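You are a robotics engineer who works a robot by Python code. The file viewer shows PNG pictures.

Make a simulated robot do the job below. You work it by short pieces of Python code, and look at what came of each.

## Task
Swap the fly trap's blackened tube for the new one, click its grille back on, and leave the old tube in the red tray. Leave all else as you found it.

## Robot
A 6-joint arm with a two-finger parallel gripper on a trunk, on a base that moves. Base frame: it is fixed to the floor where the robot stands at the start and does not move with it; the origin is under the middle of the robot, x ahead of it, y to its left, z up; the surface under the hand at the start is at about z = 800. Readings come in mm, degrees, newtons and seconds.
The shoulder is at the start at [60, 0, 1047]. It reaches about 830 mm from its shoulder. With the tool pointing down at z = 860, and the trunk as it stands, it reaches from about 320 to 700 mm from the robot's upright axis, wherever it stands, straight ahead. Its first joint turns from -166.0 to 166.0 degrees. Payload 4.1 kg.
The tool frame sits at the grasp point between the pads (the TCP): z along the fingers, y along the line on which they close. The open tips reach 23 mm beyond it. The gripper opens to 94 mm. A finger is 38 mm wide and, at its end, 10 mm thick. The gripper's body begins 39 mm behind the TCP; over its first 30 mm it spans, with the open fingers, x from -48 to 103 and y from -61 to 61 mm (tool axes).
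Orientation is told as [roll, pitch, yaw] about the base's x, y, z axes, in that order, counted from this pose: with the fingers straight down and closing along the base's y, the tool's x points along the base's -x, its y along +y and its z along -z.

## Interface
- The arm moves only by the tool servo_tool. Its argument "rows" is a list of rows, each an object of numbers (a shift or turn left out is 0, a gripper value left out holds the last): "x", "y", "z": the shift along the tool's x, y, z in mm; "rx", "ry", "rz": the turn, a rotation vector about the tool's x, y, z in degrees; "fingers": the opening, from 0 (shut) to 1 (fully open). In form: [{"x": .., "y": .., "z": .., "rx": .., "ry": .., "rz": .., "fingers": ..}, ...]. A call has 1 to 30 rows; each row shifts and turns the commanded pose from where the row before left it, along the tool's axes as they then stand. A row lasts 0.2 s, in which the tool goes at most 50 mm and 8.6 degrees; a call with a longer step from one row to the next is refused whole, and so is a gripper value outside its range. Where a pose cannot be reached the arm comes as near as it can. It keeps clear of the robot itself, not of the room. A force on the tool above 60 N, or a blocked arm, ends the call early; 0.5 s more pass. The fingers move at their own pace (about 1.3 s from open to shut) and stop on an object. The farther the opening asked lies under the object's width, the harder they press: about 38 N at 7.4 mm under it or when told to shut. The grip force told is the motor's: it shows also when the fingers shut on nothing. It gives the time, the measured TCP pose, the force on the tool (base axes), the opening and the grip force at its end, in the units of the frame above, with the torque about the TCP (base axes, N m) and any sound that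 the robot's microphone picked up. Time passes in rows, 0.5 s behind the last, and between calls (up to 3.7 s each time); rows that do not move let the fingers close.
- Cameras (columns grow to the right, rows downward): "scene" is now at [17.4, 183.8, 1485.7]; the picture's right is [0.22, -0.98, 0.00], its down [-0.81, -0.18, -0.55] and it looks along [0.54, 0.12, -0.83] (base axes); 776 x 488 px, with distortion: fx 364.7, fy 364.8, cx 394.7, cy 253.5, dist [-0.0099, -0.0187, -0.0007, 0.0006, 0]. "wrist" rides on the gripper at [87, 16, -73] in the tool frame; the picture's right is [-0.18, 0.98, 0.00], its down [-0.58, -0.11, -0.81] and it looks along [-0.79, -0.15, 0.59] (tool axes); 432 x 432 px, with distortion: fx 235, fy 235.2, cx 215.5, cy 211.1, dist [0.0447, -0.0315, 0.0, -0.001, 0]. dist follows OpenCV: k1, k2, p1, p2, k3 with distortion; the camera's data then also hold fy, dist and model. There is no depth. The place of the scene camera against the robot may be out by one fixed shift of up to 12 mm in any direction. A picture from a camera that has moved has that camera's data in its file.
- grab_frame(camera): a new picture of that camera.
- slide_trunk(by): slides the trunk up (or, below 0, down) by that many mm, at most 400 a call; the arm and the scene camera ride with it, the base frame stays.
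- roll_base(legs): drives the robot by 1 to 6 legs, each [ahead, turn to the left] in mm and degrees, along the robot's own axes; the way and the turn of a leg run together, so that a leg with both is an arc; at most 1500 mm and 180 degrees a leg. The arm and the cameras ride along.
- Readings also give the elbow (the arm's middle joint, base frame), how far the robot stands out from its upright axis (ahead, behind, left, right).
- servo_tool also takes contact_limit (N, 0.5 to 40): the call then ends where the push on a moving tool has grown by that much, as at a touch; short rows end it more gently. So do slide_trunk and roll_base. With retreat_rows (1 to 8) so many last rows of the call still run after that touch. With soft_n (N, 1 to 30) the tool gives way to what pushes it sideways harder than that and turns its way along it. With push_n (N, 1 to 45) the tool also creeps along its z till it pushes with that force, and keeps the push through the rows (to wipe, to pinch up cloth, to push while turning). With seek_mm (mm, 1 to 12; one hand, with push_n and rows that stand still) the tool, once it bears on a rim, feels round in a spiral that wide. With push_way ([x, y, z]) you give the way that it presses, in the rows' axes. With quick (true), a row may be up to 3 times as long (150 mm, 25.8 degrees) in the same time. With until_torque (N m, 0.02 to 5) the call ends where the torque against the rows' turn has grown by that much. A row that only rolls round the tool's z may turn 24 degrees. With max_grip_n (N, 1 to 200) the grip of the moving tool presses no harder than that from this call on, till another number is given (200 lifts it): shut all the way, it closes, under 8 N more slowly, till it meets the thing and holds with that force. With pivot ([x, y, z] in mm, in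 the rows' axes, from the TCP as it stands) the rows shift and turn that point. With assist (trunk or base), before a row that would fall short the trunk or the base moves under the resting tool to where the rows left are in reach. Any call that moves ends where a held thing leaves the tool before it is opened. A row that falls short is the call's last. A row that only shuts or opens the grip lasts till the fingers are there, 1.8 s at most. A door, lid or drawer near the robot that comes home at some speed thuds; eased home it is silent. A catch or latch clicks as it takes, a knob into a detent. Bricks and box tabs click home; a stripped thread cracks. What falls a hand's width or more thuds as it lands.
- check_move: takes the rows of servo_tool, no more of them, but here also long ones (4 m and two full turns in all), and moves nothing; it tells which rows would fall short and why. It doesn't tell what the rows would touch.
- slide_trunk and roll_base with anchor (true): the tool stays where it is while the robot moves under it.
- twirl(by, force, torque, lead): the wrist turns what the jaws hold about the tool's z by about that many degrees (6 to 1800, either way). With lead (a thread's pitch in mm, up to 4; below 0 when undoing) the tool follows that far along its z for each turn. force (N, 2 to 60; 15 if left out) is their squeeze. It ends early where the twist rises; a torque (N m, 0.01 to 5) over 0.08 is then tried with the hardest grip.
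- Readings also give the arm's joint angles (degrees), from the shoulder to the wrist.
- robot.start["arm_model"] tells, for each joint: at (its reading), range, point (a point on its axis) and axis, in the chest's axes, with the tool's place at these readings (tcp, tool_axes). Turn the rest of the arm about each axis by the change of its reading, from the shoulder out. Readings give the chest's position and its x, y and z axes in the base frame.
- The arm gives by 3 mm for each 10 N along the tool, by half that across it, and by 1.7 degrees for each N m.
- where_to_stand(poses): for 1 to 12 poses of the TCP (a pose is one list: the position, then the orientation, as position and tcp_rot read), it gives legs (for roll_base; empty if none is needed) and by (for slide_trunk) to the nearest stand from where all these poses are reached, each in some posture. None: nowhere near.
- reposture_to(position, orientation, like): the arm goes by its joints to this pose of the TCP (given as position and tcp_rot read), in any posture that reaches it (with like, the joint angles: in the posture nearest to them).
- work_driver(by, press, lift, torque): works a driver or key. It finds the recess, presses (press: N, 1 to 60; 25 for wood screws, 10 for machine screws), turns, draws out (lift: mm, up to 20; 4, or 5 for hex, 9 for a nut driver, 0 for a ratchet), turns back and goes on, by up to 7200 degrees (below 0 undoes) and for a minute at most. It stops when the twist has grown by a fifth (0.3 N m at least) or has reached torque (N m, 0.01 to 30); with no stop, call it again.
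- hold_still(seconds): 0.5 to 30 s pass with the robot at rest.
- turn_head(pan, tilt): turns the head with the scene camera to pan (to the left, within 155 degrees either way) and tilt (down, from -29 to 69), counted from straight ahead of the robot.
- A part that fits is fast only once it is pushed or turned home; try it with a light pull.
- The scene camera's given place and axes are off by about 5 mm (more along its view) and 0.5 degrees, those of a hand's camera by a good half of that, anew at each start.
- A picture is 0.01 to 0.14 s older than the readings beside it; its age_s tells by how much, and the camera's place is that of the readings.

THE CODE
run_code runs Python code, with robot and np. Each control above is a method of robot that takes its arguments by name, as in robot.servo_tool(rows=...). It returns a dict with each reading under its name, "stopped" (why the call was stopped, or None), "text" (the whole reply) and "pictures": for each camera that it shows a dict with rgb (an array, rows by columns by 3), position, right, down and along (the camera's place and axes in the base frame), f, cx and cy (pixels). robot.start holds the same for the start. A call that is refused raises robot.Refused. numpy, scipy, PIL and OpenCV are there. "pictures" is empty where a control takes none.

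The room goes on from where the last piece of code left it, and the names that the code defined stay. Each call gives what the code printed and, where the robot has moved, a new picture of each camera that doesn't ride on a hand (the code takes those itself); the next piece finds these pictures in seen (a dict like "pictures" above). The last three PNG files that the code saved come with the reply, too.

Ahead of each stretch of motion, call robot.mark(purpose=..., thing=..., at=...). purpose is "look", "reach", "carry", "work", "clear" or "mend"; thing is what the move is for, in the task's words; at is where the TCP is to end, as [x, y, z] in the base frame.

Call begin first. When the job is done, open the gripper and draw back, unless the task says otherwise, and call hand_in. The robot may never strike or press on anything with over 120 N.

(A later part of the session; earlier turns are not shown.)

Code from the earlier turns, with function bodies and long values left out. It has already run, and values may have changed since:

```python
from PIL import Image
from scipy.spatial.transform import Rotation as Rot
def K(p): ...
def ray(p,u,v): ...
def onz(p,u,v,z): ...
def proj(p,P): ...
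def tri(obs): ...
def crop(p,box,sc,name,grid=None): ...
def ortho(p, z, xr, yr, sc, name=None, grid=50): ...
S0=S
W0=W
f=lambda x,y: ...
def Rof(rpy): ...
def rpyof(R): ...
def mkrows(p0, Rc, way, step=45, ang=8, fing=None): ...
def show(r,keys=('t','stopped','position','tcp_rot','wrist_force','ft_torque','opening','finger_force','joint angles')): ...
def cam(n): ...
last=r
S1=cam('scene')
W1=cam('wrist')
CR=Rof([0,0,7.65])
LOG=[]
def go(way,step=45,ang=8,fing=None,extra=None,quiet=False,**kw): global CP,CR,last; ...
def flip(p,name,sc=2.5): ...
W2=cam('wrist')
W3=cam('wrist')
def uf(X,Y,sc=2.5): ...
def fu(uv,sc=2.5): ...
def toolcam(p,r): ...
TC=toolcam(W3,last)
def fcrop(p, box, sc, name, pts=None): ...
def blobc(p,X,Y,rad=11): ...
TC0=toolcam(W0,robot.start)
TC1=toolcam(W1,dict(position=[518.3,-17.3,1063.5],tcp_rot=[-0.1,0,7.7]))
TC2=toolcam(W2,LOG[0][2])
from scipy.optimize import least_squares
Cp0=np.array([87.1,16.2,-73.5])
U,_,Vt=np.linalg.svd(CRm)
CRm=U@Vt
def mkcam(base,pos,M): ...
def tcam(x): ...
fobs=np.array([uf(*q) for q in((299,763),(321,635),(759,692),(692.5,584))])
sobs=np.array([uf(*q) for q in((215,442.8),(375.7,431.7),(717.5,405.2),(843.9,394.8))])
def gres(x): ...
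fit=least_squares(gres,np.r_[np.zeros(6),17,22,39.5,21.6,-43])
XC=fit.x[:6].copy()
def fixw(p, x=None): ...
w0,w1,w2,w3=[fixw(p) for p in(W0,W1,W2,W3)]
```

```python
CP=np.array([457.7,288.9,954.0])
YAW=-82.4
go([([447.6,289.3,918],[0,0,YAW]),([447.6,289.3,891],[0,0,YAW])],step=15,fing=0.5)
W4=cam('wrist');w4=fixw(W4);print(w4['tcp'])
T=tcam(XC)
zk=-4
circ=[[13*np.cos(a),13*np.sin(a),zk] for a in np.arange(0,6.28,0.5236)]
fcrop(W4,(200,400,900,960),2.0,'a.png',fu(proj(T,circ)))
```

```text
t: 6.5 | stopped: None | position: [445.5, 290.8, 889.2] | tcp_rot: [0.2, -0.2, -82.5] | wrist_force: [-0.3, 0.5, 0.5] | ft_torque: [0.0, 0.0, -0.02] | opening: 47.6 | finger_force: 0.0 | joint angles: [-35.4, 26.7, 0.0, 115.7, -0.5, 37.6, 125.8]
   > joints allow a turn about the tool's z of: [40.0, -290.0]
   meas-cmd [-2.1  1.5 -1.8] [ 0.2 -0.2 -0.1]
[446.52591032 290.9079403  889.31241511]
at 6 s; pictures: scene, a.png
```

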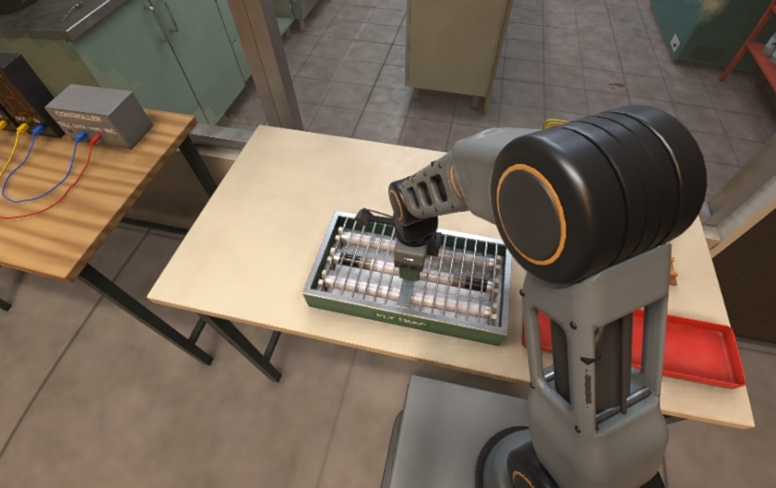

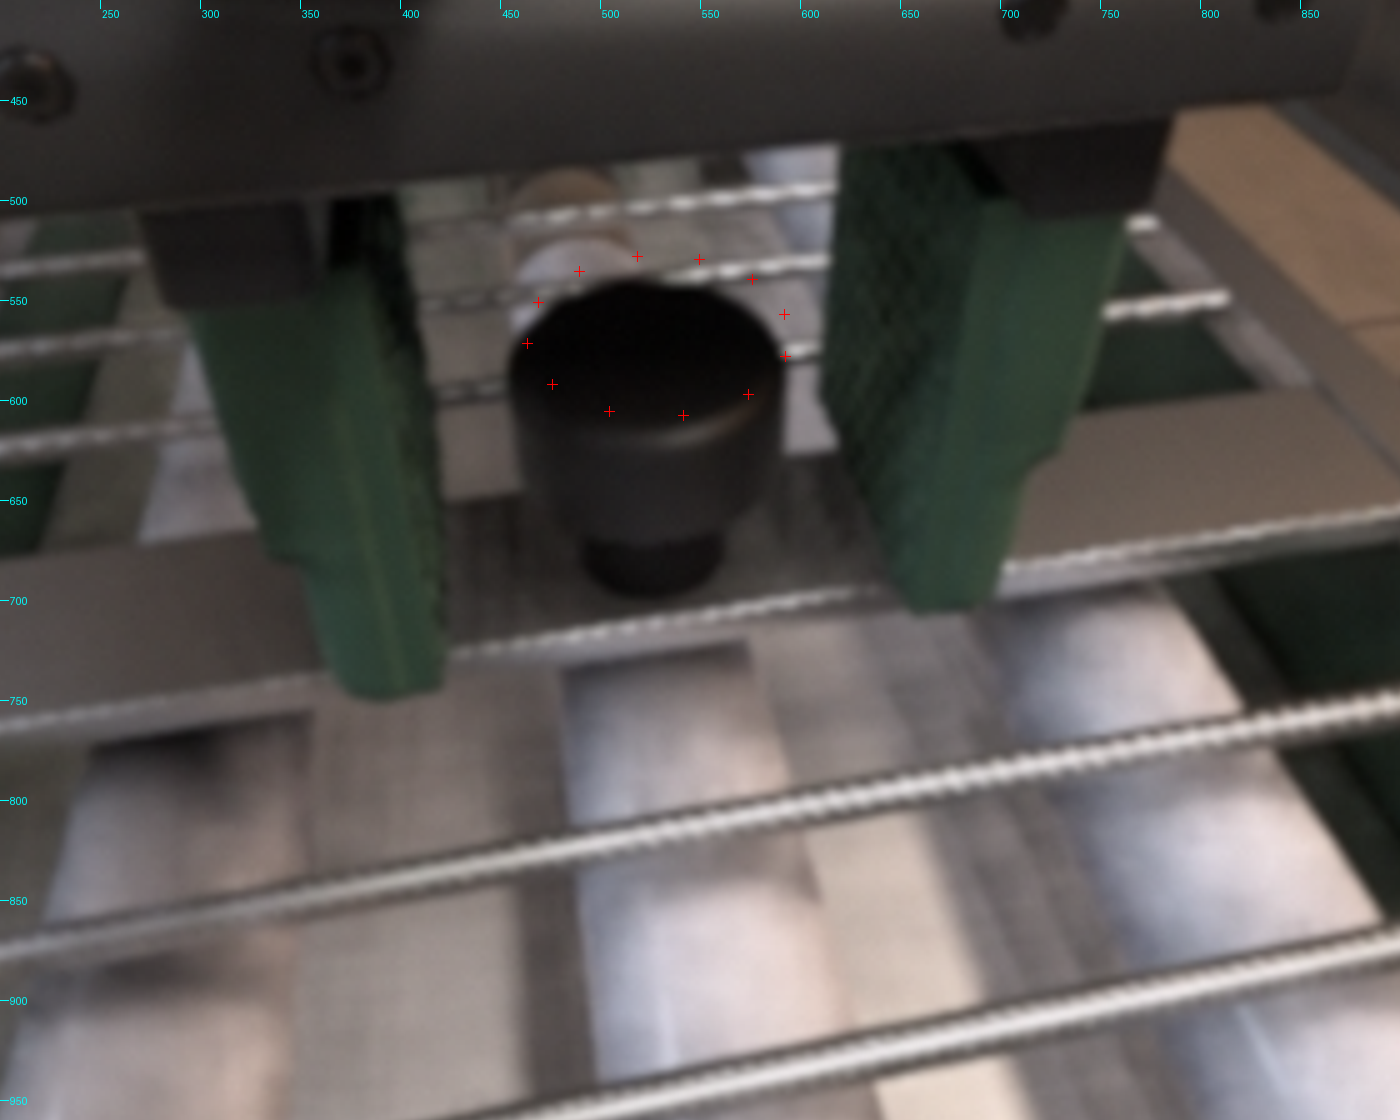

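```python
print('knob',tri([(w3,*uf(567.5,773)),(w4,*uf(523,581))]))
go([(CP+[1.2,0.1,0],CR)],fing=0.0,extra=[dict(fingers=0.0)]*4)
G_grip=(CP.copy(),CR.copy(),last)
W5=cam('wrist');w5=fixw(W5);print(w5['tcp'])
robot.mark(purpose='work',thing='grille',at=[448,290,910])
go([(CP+[0,0,20],CR)],step=2.5,contact_limit=35)
W6=cam('wrist');w6=fixw(W6);S6=cam('scene')
flip(W5,'a.png',2);flip(W6,'b.png',2)
crop(S6,(290,190,530,360),5.5,'c.png',10)
```

```text
knob (array([447.96887245, 289.64139682, 888.00947431]), [0.2, 0.2])
t: 7.5 | stopped: None | position: [446.0, 290.4, 889.1] | tcp_rot: [0.2, -0.3, -82.4] | wrist_force: [-3.8, -1.0, -0.1] | ft_torque: [0.02, -0.02, 0.01] | opening: 29.2 | finger_force: 37.4 | joint angles: [-35.2, 26.8, 0.0, 115.6, -0.5, 37.7, 125.7]
   > mean force: [-1.76, -0.65, 0.1]
   > joints allow a turn about the tool's z of: [40.0, -290.0]
   meas-cmd [-2.8  1.  -1.9] [ 0.2 -0.3  0. ]
[447.78359773 290.34663637 888.4313592 ]
t: 9.4 | stopped: None | position: [449.0, 288.8, 910.9] | tcp_rot: [0.3, -0.2, -82.4] | wrist_force: [0.3, -1.4, -4.5] | ft_torque: [0.0, 0.0, -0.02] | opening: 29.0 | finger_force: 38.2 | joint angles: [-34.9, 23.9, 0.0, 115.3, -0.5, 40.7, 125.3]
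   > joints allow a turn about the tool's z of: [40.0, -290.0]
   > heard: pop
   meas-cmd [ 0.2 -0.6 -0.1] [ 0.3 -0.2  0. ]
at 9 s; pictures: scene, a.png, b.png, c.png
```

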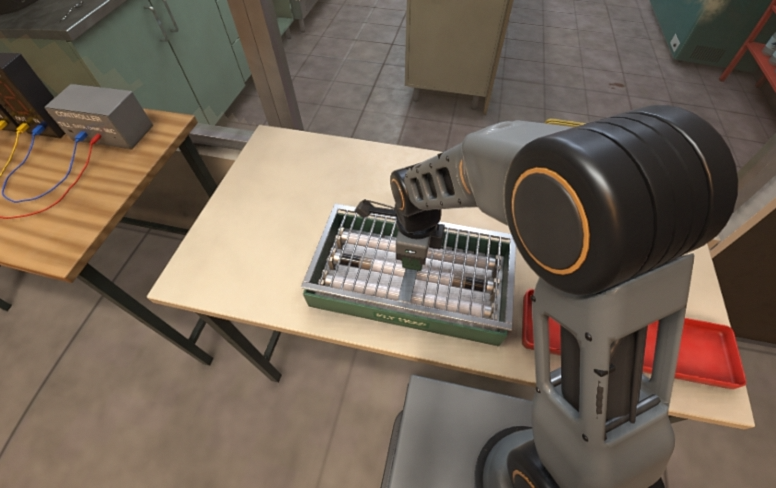

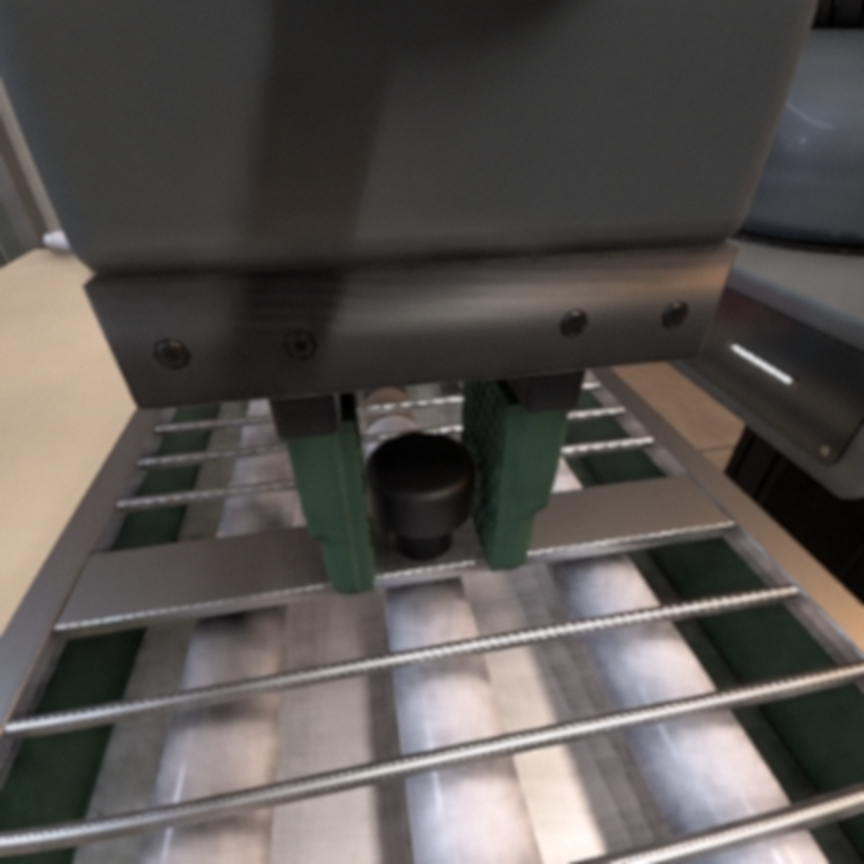

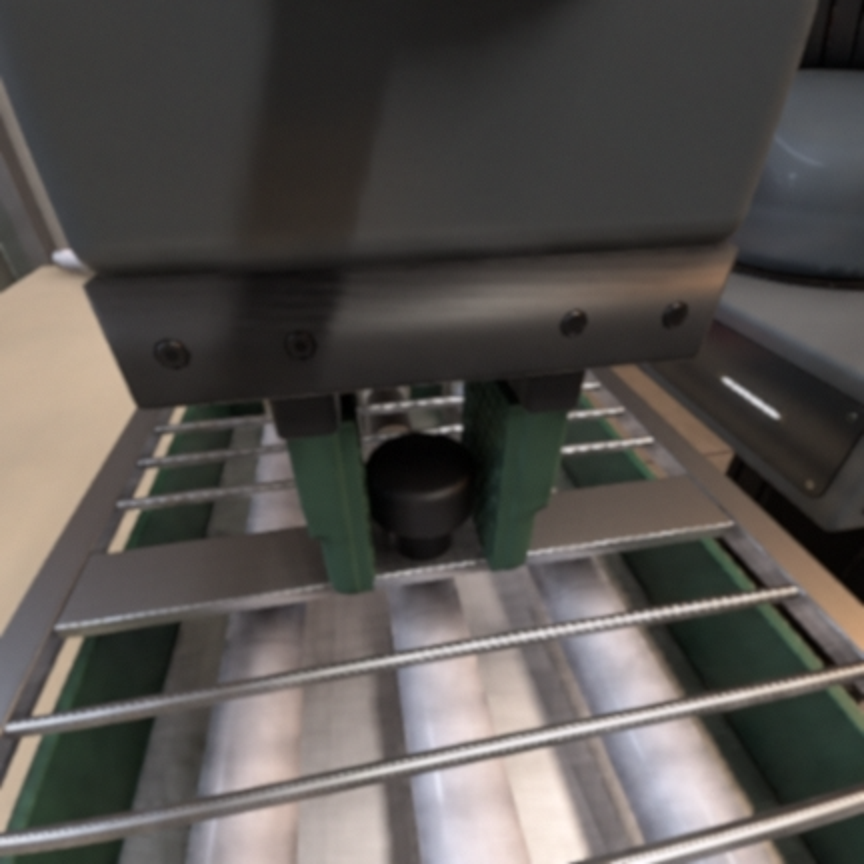

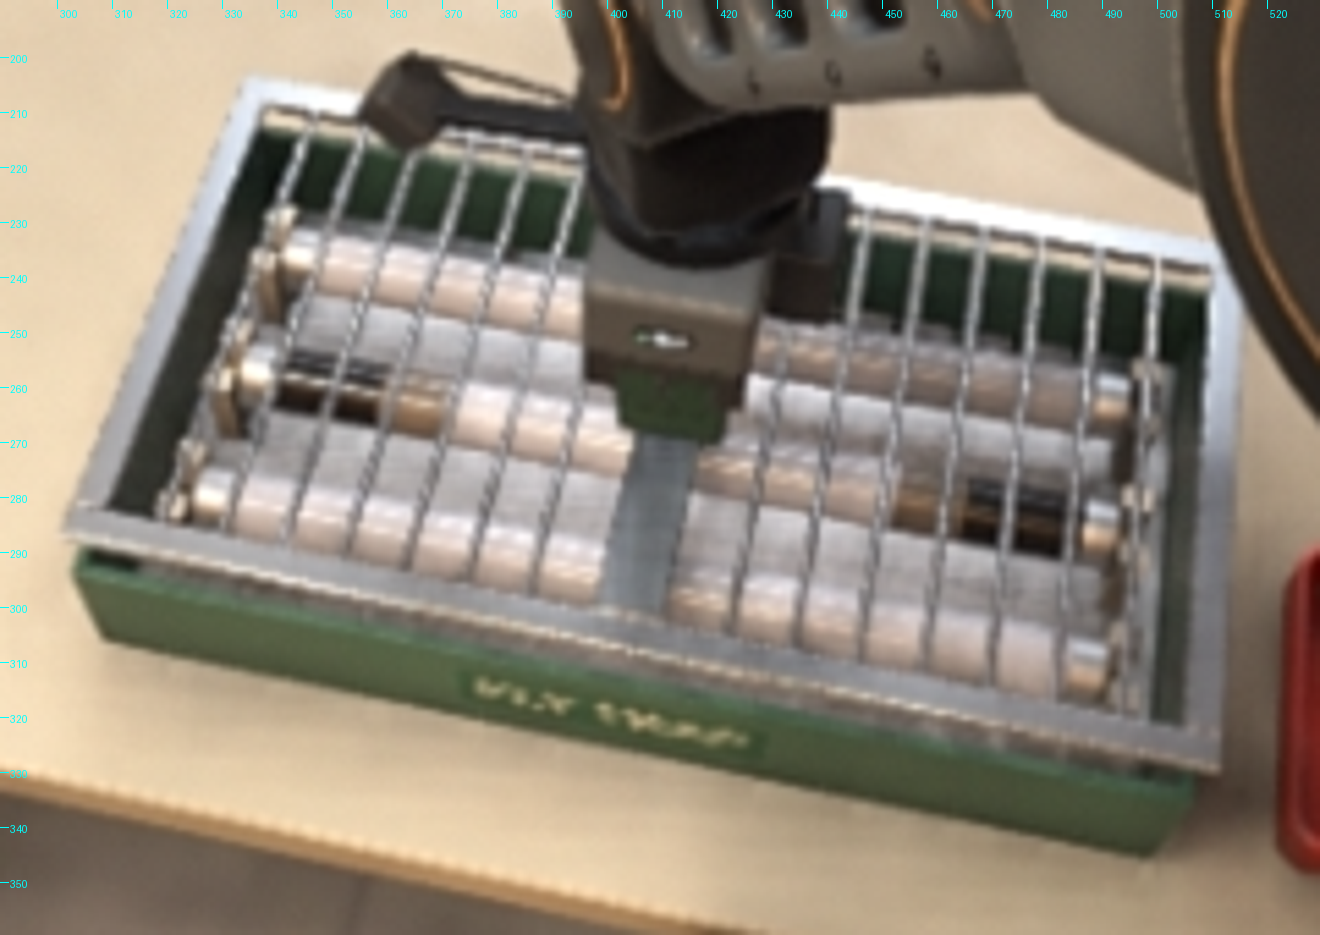

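```python
a=np.radians(7.6);eu=np.array([np.cos(a),np.sin(a),0]);ev=np.array([-np.sin(a),np.cos(a),0]);ez=np.array([0,0,1.])
def UV(u,v,z): return u*eu+v*ev+z*ez
def toUV(P): P=np.array(P);return np.round(np.stack([P@eu,P@ev,P@ez],-1),1)
print(toUV(CP))
robot.mark(purpose='carry',thing='grille',at=UV(722,220,840).tolist())
go([(UV(500,227,925),CR),(UV(690,221,925),CR),(UV(716,220,905),CR),(UV(722,220,862),CR)],step=28)
S7=cam('scene');W7=cam('wrist')
crop(S7,(280,130,540,360),5,'a.png',10)
flip(W7,'b.png',2)
```

```text
[483.1 227.5 911. ]
t: 13.0 | stopped: None | position: [684.2, 315.4, 861.9] | tcp_rot: [-0.1, 0.1, -82.3] | wrist_force: [-0.2, -0.6, -4.3] | ft_torque: [0.0, 0.0, -0.04] | opening: 29.0 | finger_force: 38.2 | joint angles: [-21.6, 63.8, 0.0, 52.1, 0.2, 64.1, 111.5]
   > joints allow a turn about the tool's z of: [60.0, -280.0]
   meas-cmd [-2.4  1.8 -0.1] [-0.1  0.1  0.1]
at 13 s; pictures: scene, a.png, b.png
```

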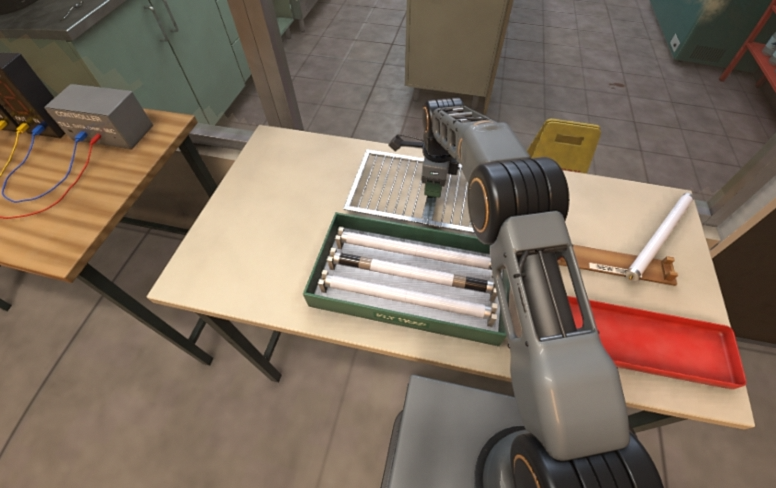

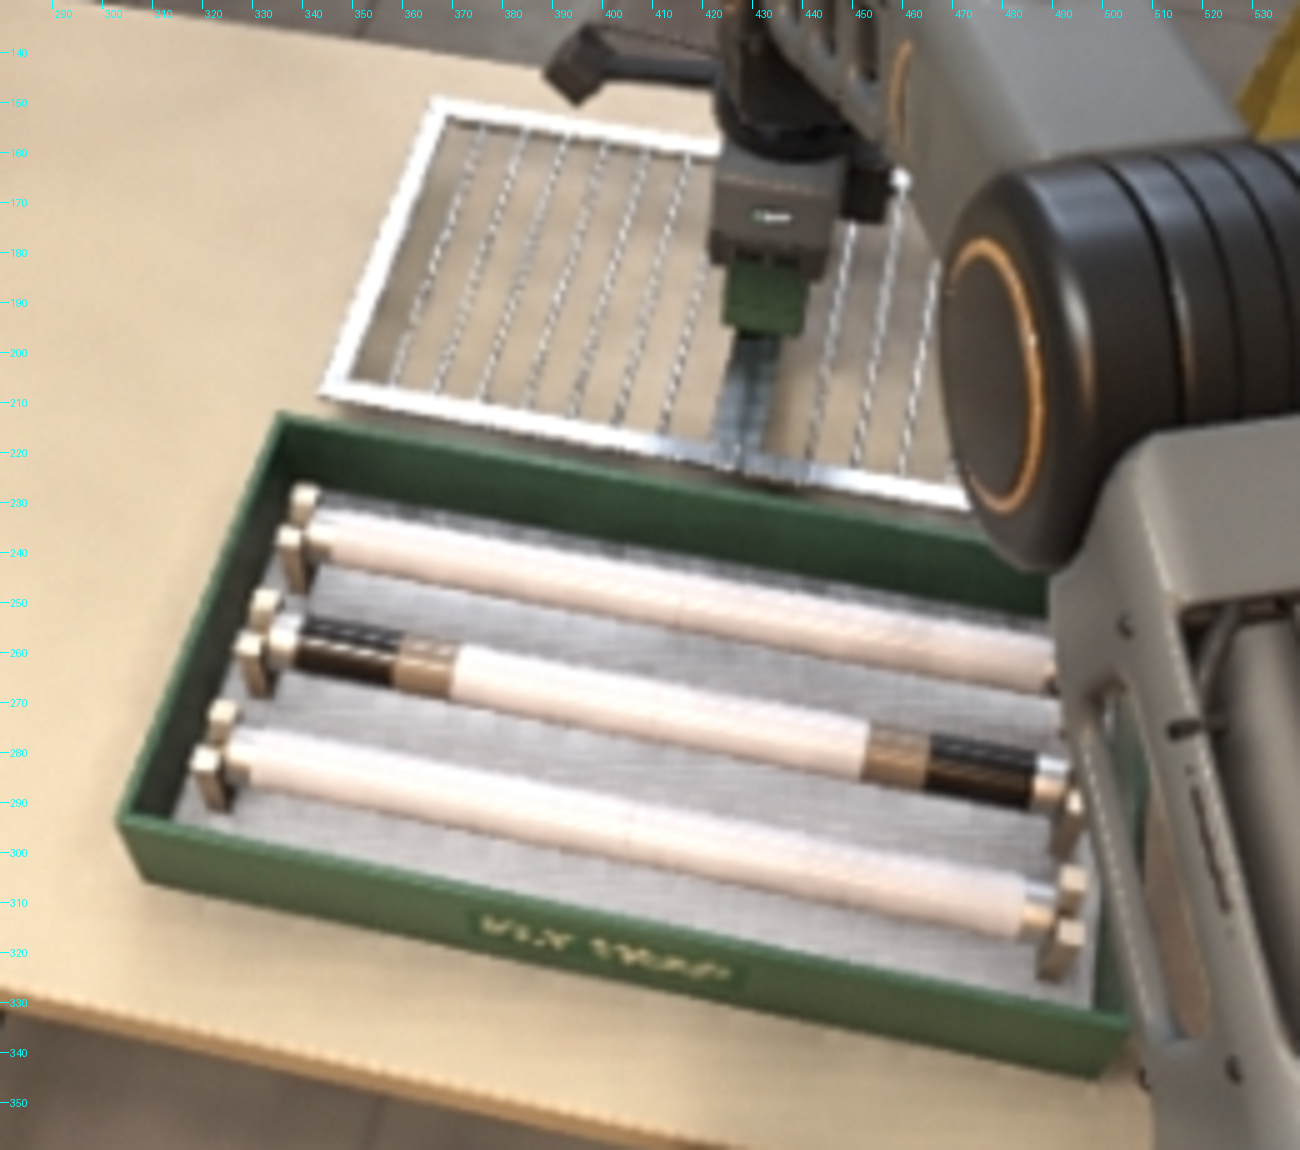

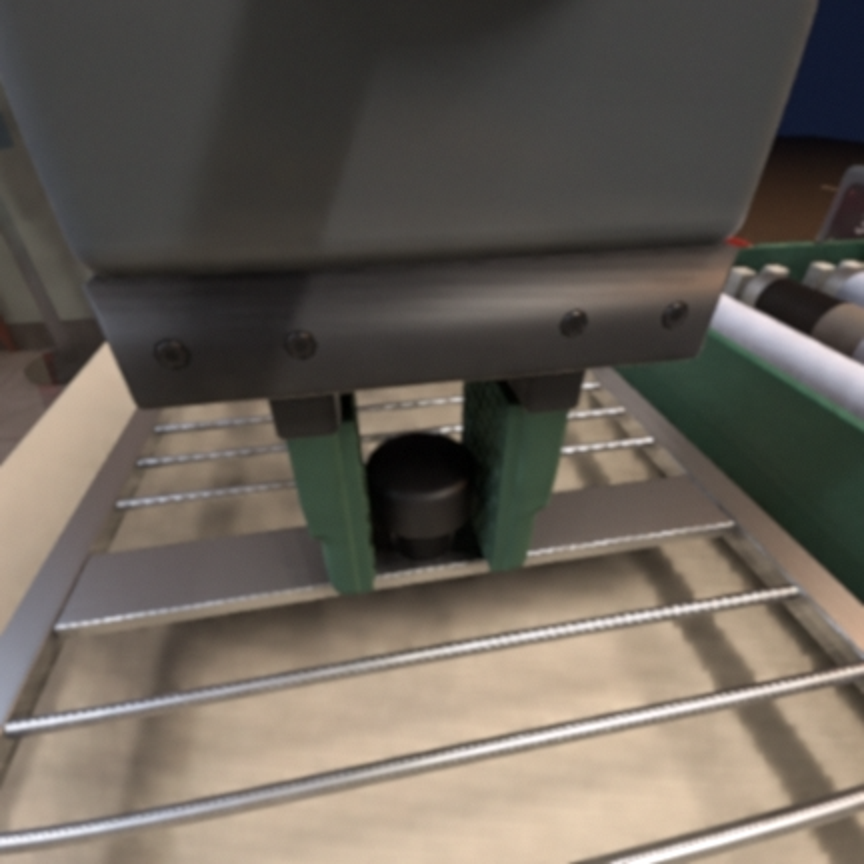

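```python
cp_before=CP.copy()
go([(CP+[0,0,-15],CR),(CP+[0,0,-36],CR)],step=2.0,contact_limit=5)
W8=cam('wrist');w8=fixw(W8);S8=cam('scene');print(w8['tcp'])
crop(S8,(600,170,720,300),9,'a.png',10)
flip(W8,'b.png',2)
```

```text
t: 16.6 | stopped: stopped in row 16: the force on the tool changed by as much as was asked; the commanded pose now lies on the row's line, as far along as the tool got | position: [684.5, 314.9, 836.6] | tcp_rot: [0.1, 0.1, -82.4] | wrist_force: [-0.8, -1.0, -1.0] | ft_torque: [-0.01, -0.18, -0.04] | opening: 29.0 | finger_force: 38.3 | joint angles: [-21.5, 66.2, 0.0, 51.9, 0.1, 61.7, 111.5]
   > joints allow a turn about the tool's z of: [60.0, -280.0]
   > stopped in row 16: the force on the tool changed by as much as was asked; the commanded pose now lies on the row's line, as far along as the tool got
   meas-cmd [0. 0. 0.] [-0.  0.  0.]
[685.44338479 312.93166317 836.116633  ]
at 17 s; pictures: scene, a.png, b.png
```

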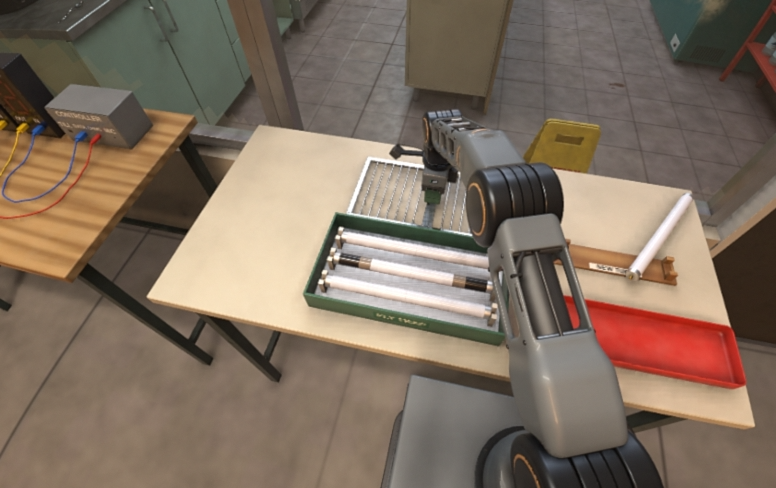

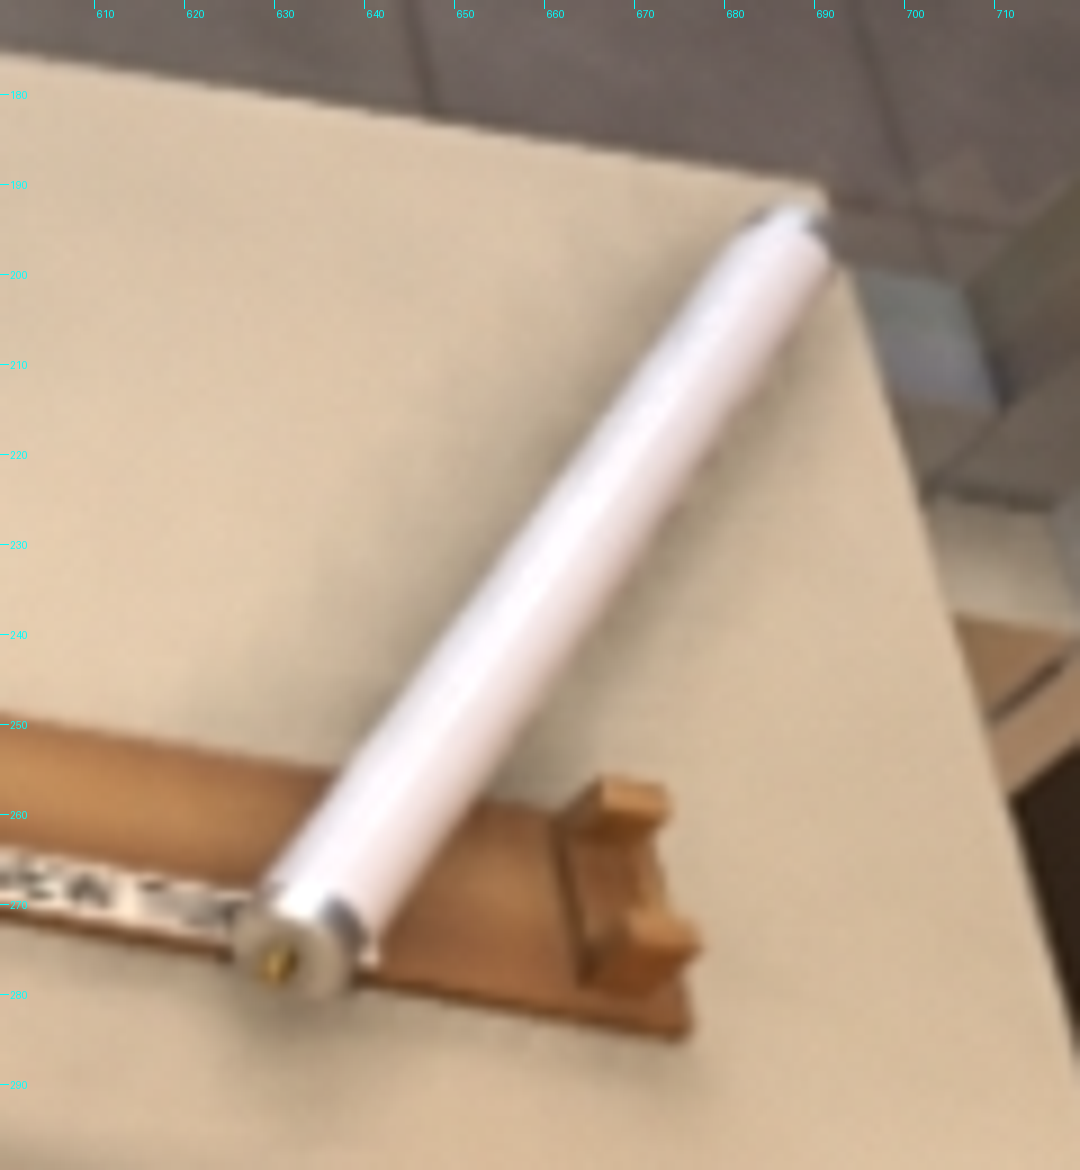

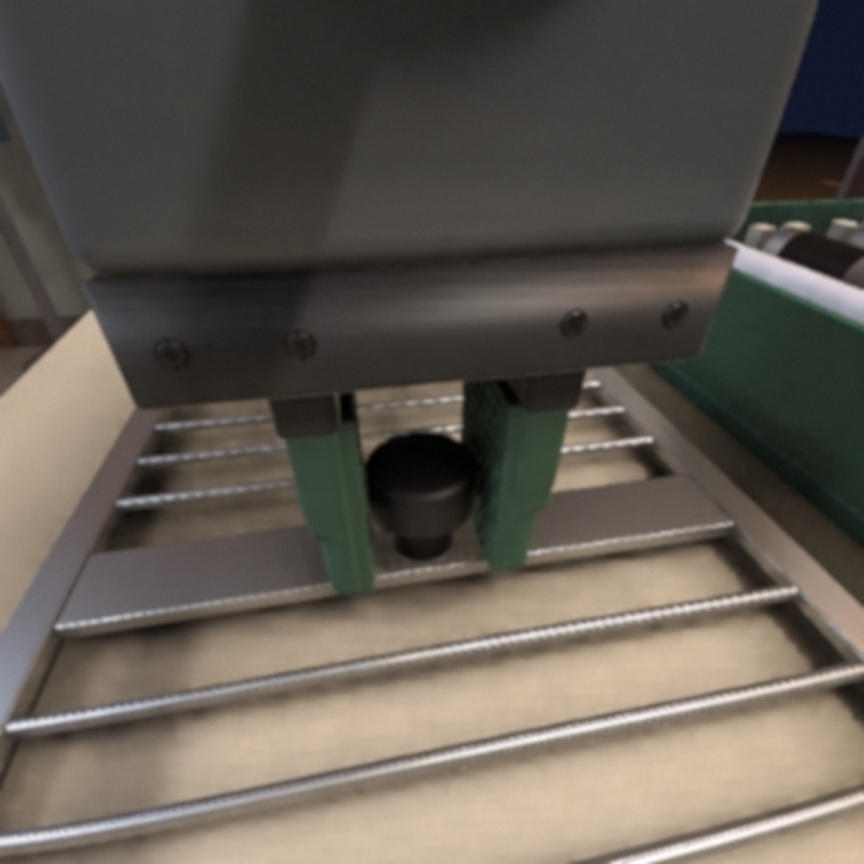

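```python
CP=np.array([cp_before[0],cp_before[1],836.6]);CR=Rof([0,0,YAW]);G_park=CP.copy()
robot.mark(purpose='clear',thing='grille',at=(CP+[0,0,45]).tolist())
go([(CP,CR)],fing=0.48)
robot.mark(purpose='reach',thing='blackened tube',at=UV(482,228,850).tolist())
go([(UV(722,220,875),CR),(UV(690,221,910),CR),(UV(520,227,945),CR),(UV(483,227.5,935),CR)],step=40)
W9=cam('wrist');w9=fixw(W9);S9=cam('scene');print(w9['tcp'],toUV(w9['tcp']))
fcrop(W9,(200,440,900,1080),2.0,'a.png')
crop(S9,(290,140,530,360),5.5,'b.png',10)
```

```text
t: 17.4 | stopped: None | position: [684.6, 315.0, 836.5] | tcp_rot: [0.2, 0.1, -82.4] | wrist_force: [0.2, -0.1, -0.3] | ft_torque: [0.01, 0.01, 0.01] | opening: 44.8 | finger_force: 0.0 | joint angles: [-21.5, 66.3, 0.0, 51.9, 0.1, 61.7, 111.5]
   > mean force: [-0.3, 0.04, -0.72]
   > joints allow a turn about the tool's z of: [60.0, -280.0]
   meas-cmd [-2.   1.4 -0.1] [0.2 0.1 0. ]
t: 19.7 | stopped: None | position: [447.1, 288.6, 937.1] | tcp_rot: [0.0, 0.0, -82.3] | wrist_force: [0.4, -0.1, -0.5] | ft_torque: [-0.01, 0.02, -0.02] | opening: 44.8 | finger_force: 0.0 | joint angles: [-34.9, 20.4, 0.0, 114.9, 0.0, 44.6, 124.9]
   > joints allow a turn about the tool's z of: [40.0, -290.0]
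   meas-cmd [-1.6 -0.8  2.1] [0.  0.  0.1]
[447.65580154 287.90569409 936.40335996] [481.8 226.2 936.4]
at 20 s; pictures: scene, a.png, b.png
```

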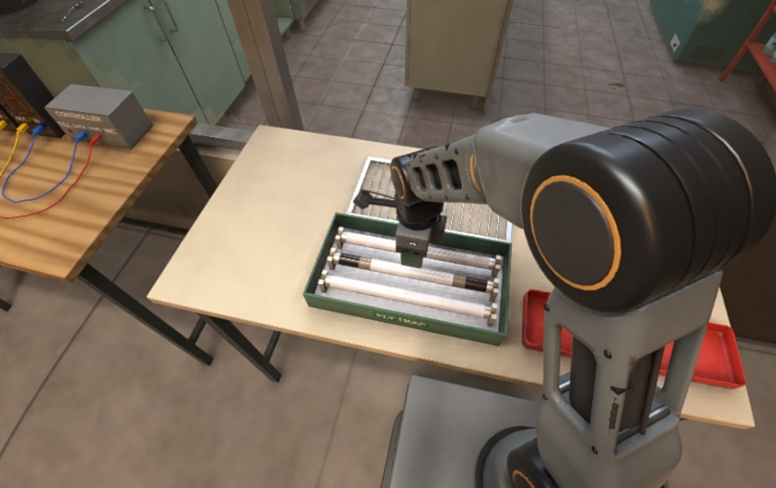

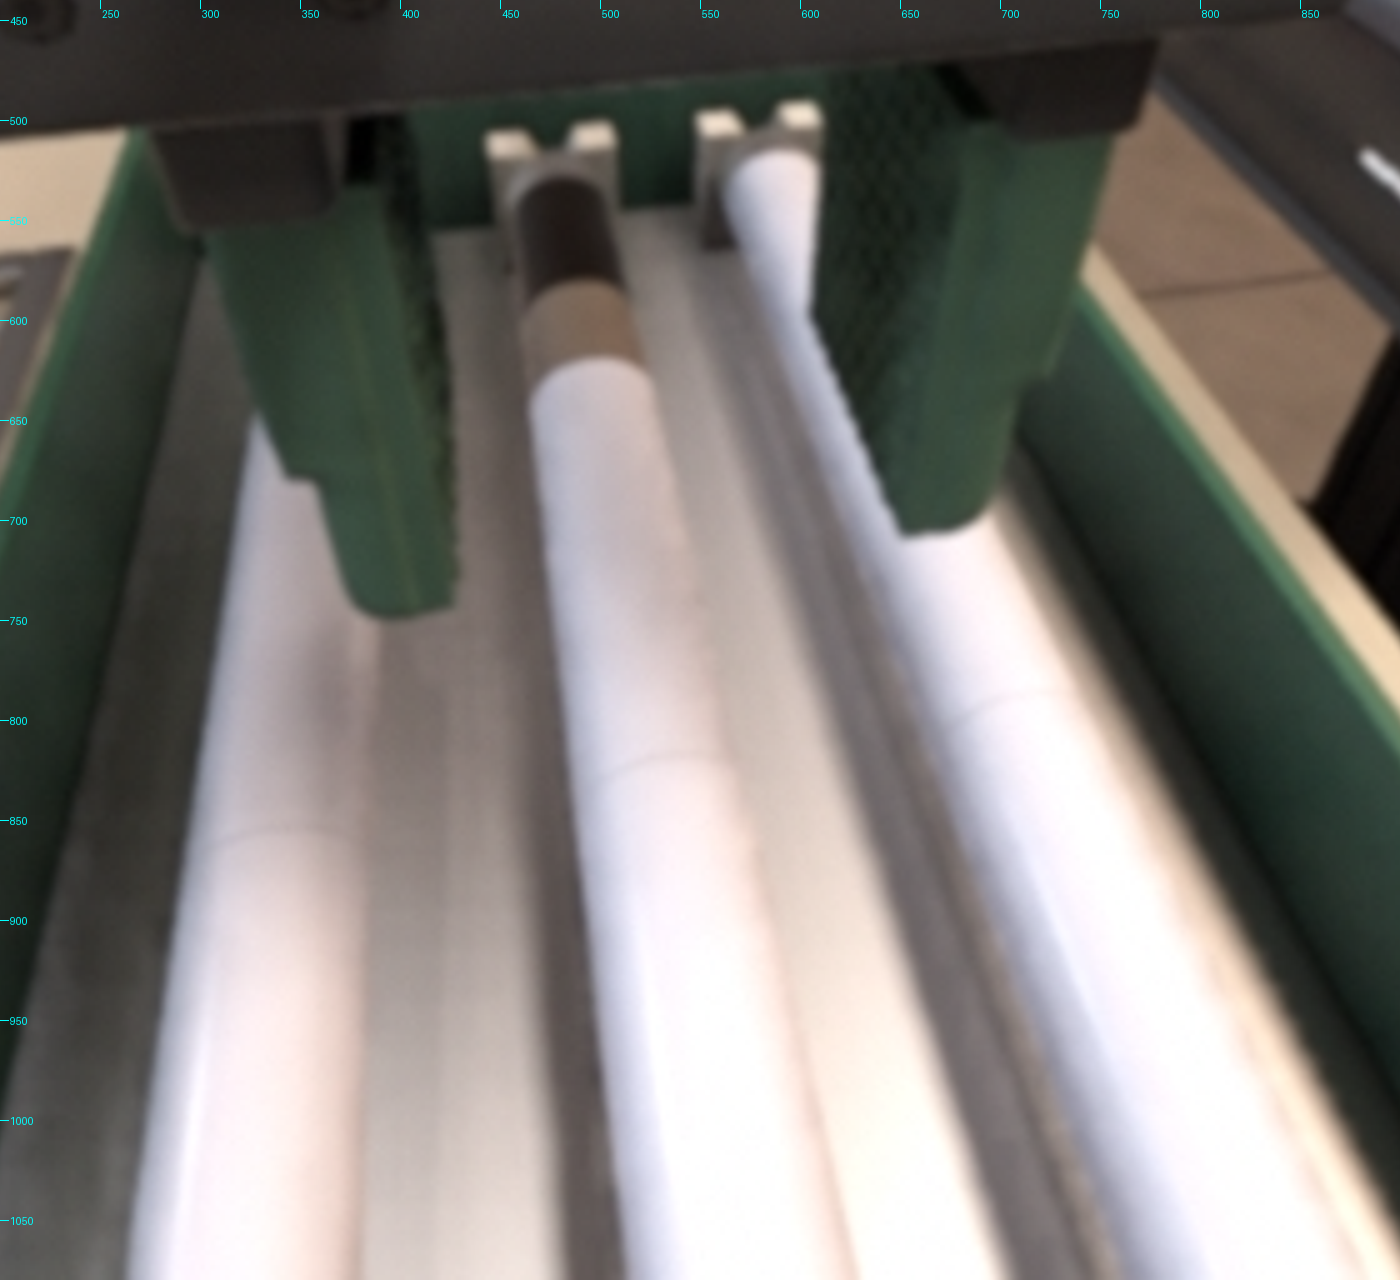

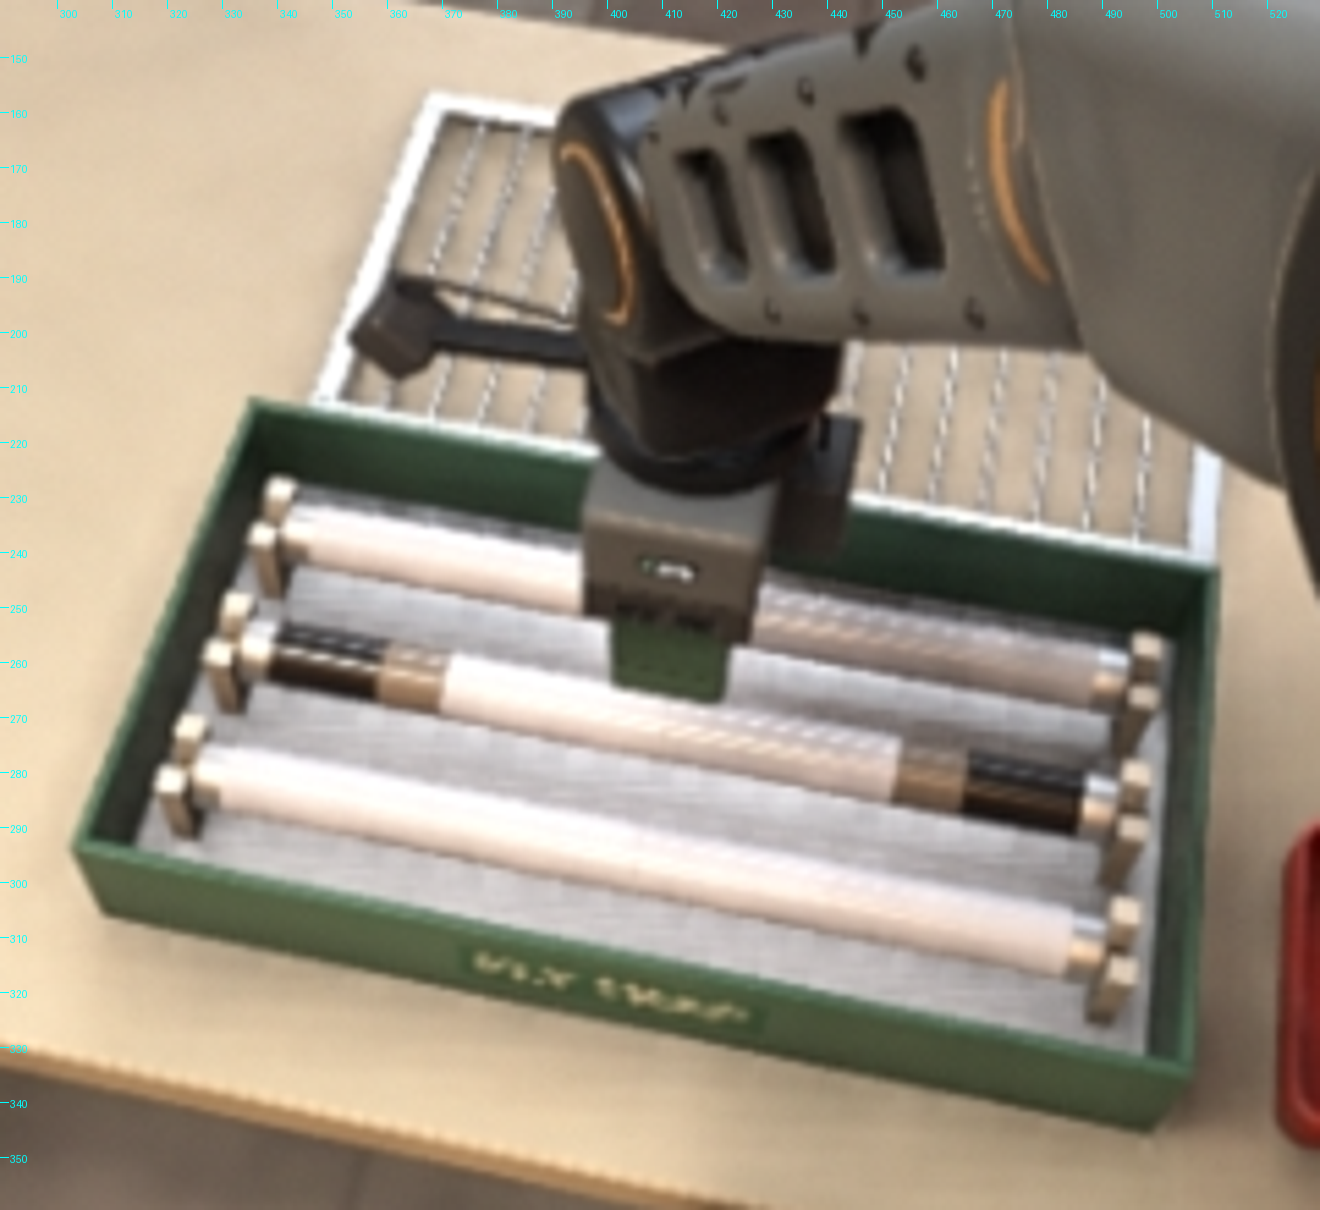

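```python
from scipy.ndimage import map_coordinates, gaussian_filter
for nm,o in dict(midfar=((455,512),(650,776),(478,541),(496.5,280)),midnear=((496,507),(697,801),(518,536),(495.2,290.3)),nf=((559,501),(779,843),(578,531),(494,305)),nn=((599,497),(836,873),(617,526),(493.3,315.7))).items():
    X,e=tri([(w9,*uf(*o[0])),(w2,*uf(*o[1])),(w3,*uf(*o[2]))]);print(nm,toUV(X),e, 'scene',toUV(onz(S9,*o[3],X[2])))
def sil(p,A,B,r,ts):
    d=(B-A)/np.linalg.norm(B-A);out=[]
    for t in ts:
        Q=A+(B-A)*t;w=p['position']-Q;w=w-d*(w@d);D=np.linalg.norm(w);w/=D;n=np.cross(d,w)
        s=r/D;c=np.sqrt(1-s*s)
        out.append([Q+r*(s*w+c*n),Q+r*(s*w-c*n),Q])
    return np.array(out)
def edges(p,A,B,r,ts,rng=3.0,sgn=1,ch=2):
    # sub-pixel silhouette edges near the predicted ones; tube brighter than ground if sgn=1
    g=gaussian_filter(p['rgb'].astype(float)[...,ch] if ch is not None else p['rgb'].astype(float).mean(2),0.5);res=[]
    S=sil(p,A,B,r,ts);S2=sil(p,A,B,r,np.array(ts)+1e-3)
    for s,s2 in zip(S,S2):
        uv=proj(p,s);uv2=proj(p,s2)
        for k in(0,1):
            t=uv2[k]-uv[k];t/=np.linalg.norm(t);n=np.array([-t[1],t[0]])
            if n@(uv[k]-uv[2])<0:n=-n
            if not(4<uv[k][0]<g.shape[1]-4 and 4<uv[k][1]<g.shape[0]-4):continue
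            ss=np.arange(-rng,rng+.01,0.1)
            pr=np.mean([map_coordinates(g,[uv[k][1]+n[1]*ss+j*t[1],uv[k][0]+n[0]*ss+j*t[0]],order=3,mode='nearest',prefilter=False) for j in(-1.5,0,1.5)],0)
            gr=-sgn*np.gradient(pr,0.1);i=np.argmax(gr)
            if 0<i<len(ss)-1 and gr[i]>3: res.append((*(uv[k]+n*ss[i]),k,gr[i]))
    return np.array(res)
def raydist(p,uv,A,B):
    d=(B-A)/np.linalg.norm(B-A);out=[]
    for q in uv:
        o,e=ray(p,q[0],q[1]);n=np.cross(e,d);n/=np.linalg.norm(n);out.append(abs((A-o)@n))
    return np.array(out)
A=UV(482,227.7+165,838);B=UV(482,227.7-165,838)
E9=edges(w9,A,B,13,np.linspace(0.30,0.72,22),rng=5)
for z in (834,836,838,840,842):
    fn=lambda x:(UV(x[0],227.7+165,z),UV(x[1],227.7-165,z))
    ft=least_squares(lambda x:raydist(w9,E9,*fn(x))-x[2],[482,482,13],loss='soft_l1',f_scale=0.2);print(z,np.round(ft.x,2),np.round(np.std(ft.fun),2))
    print('  seam',toUV(onz(w9,*uf(538,816),z+13)))
fcrop(W9,(200,440,900,1080),2.0,'a.png',fu(E9[:,:2]))
for z in (834,838,842):
    print(z,[toUV(onz(S9,*q,z)) for q in((333.5,257),(492.5,285.3),(370.5,263.5),(452.5,278.7))])
```

```text
midfar [491.9  51.3 843.1] [0.7, 1.8, 1.2] scene [506.4  56.9 843.1]
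midnear [469.8  52.4 844.4] [0.4, 1.6, 1.2] scene [481.4  58.1 844.4]
nf [435.3  51.4 843.4] [0.6, 1.3, 1.2] scene [449.2  57.8 843.4]
nn [413.2  52.6 844.6] [0.5, 1.6, 1.2] scene [425.7  57.7 844.6]
834 [484.5  480.78  12.25] 0.52
  seam [479.5 225.9 847. ]
836 [484.66 480.94  12.12] 0.51
  seam [479.7 227.1 849. ]
838 [484.81 481.09  11.98] 0.51
  seam [480.  228.2 851. ]
840 [484.97 481.24  11.84] 0.5
  seam [480.2 229.3 853. ]
842 [485.13 481.4   11.71] 0.49
  seam [480.4 230.4 855. ]
834 [array([492.6, 398.5, 834. ]), array([497.8,  62.3, 834. ]), array([494.1, 317.3, 834. ]), array([495.4, 143.6, 834. ])]
838 [array([490.2, 397.2, 838. ]), array([495.4,  63. , 838. ]), array([491.7, 316.4, 838. ]), array([493. , 143.8, 838. ])]
842 [array([487.9, 395.8, 842. ]), array([493. ,  63.7, 842. ]), array([489.4, 315.6, 842. ]), array([490.6, 144. , 842. ])]
at 20 s; pictures: a.png
```

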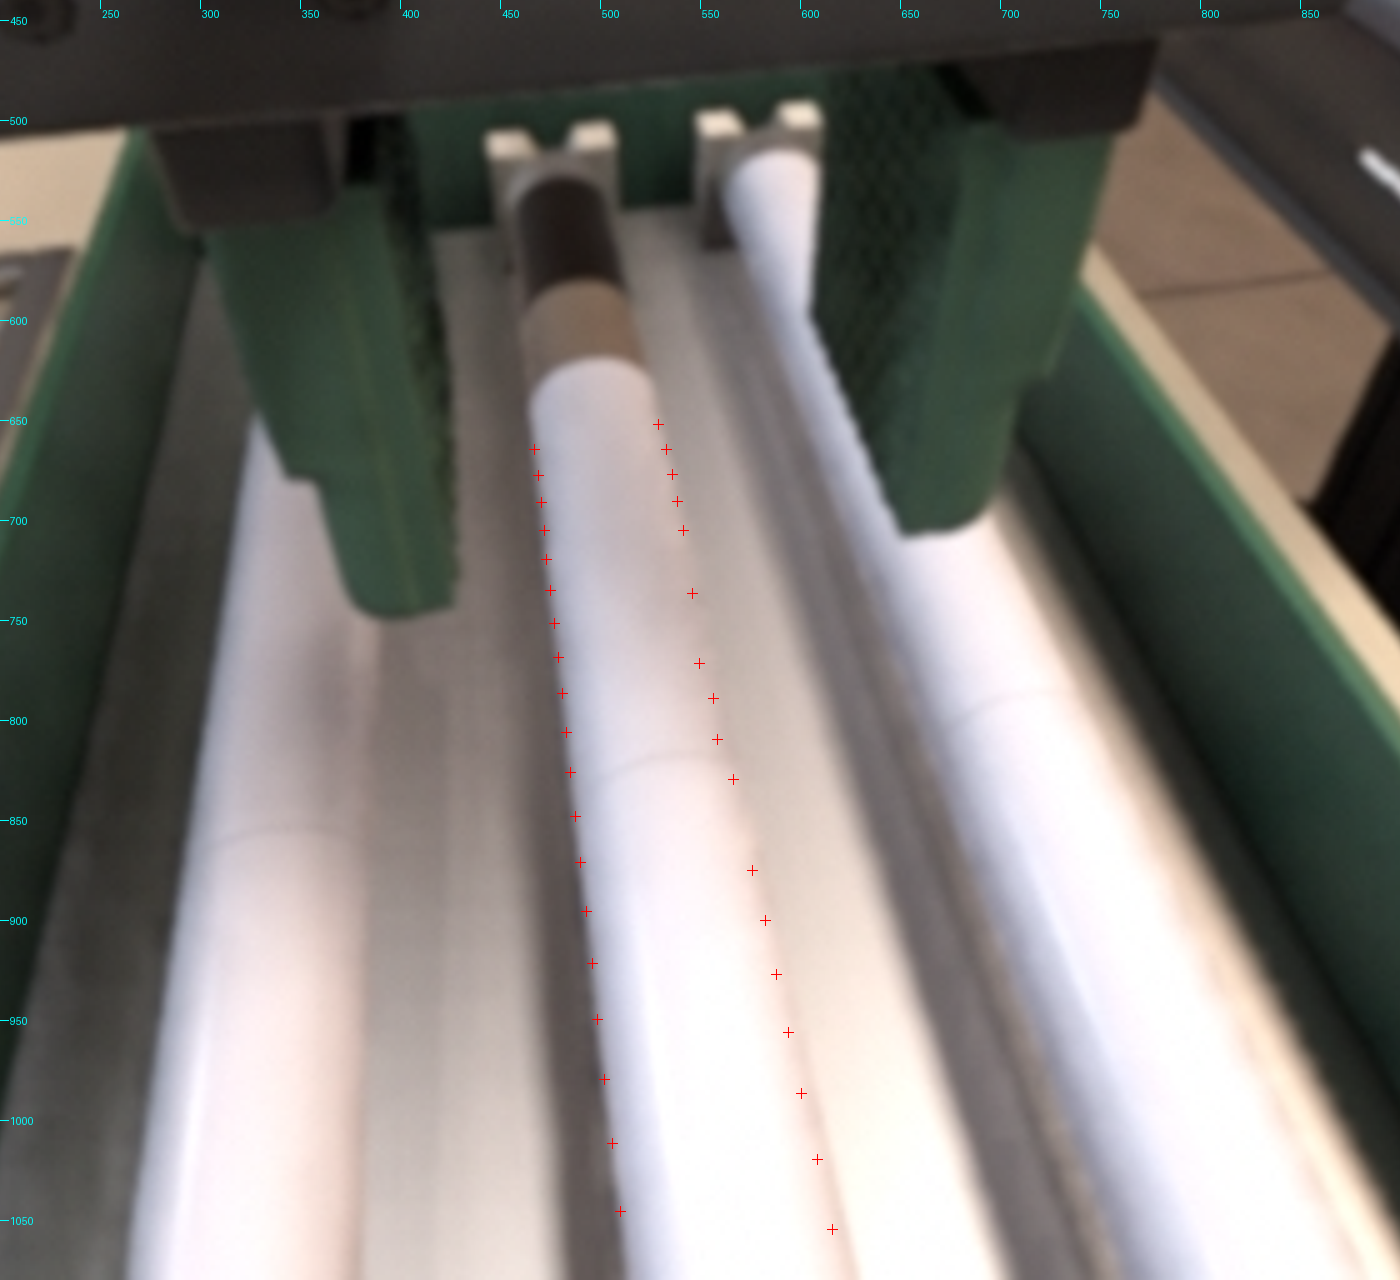

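```python
Em=np.array([(*uf(*q),1,0) for q in((525,635),(567.5,820),(629,1075),(604,975))])
EL=E9[E9[:,2]==E9[np.argmax(E9[:,0]),2]]
EE=np.r_[EL,Em,Em,Em]
for z in (832,836,840):
    fn=lambda x:(UV(x[0],227.7+165,z),UV(x[1],227.7-165,z))
    ft=least_squares(lambda x:raydist(w9,EE,*fn(x))-x[2],[482,482,13],loss='soft_l1',f_scale=0.2);print(z,np.round(ft.x,2),np.round(np.std(ft.fun),2))
go([(UV(483,227.5,880),CR),(UV(483,227.5,848),CR)],step=16,max_grip_n=22)
W10=cam('wrist');w10=fixw(W10);S10=cam('scene');print(w10['tcp'],toUV(w10['tcp']))
fcrop(W10,(200,440,900,1080),2.0,'a.png')
```

```text
832 [482.83 480.94  12.91] 0.14
836 [483.17 481.28  12.62] 0.13
840 [483.5  481.61  12.34] 0.13
t: 21.3 | stopped: None | position: [446.3, 288.0, 848.0] | tcp_rot: [-0.2, -0.1, -82.4] | wrist_force: [0.7, 0.1, 0.4] | ft_torque: [0.01, -0.01, -0.02] | opening: 44.8 | finger_force: 0.0 | joint angles: [-34.8, 32.2, 0.0, 116.1, 0.3, 31.8, 124.7]
   > joints allow a turn about the tool's z of: [40.0, -290.0]
   meas-cmd [-2.4 -1.4  0. ] [-0.2 -0.1  0. ]
[447.43427105 287.18235246 848.95609278] [481.5 225.5 849. ]
at 21 s; pictures: scene, a.png
```

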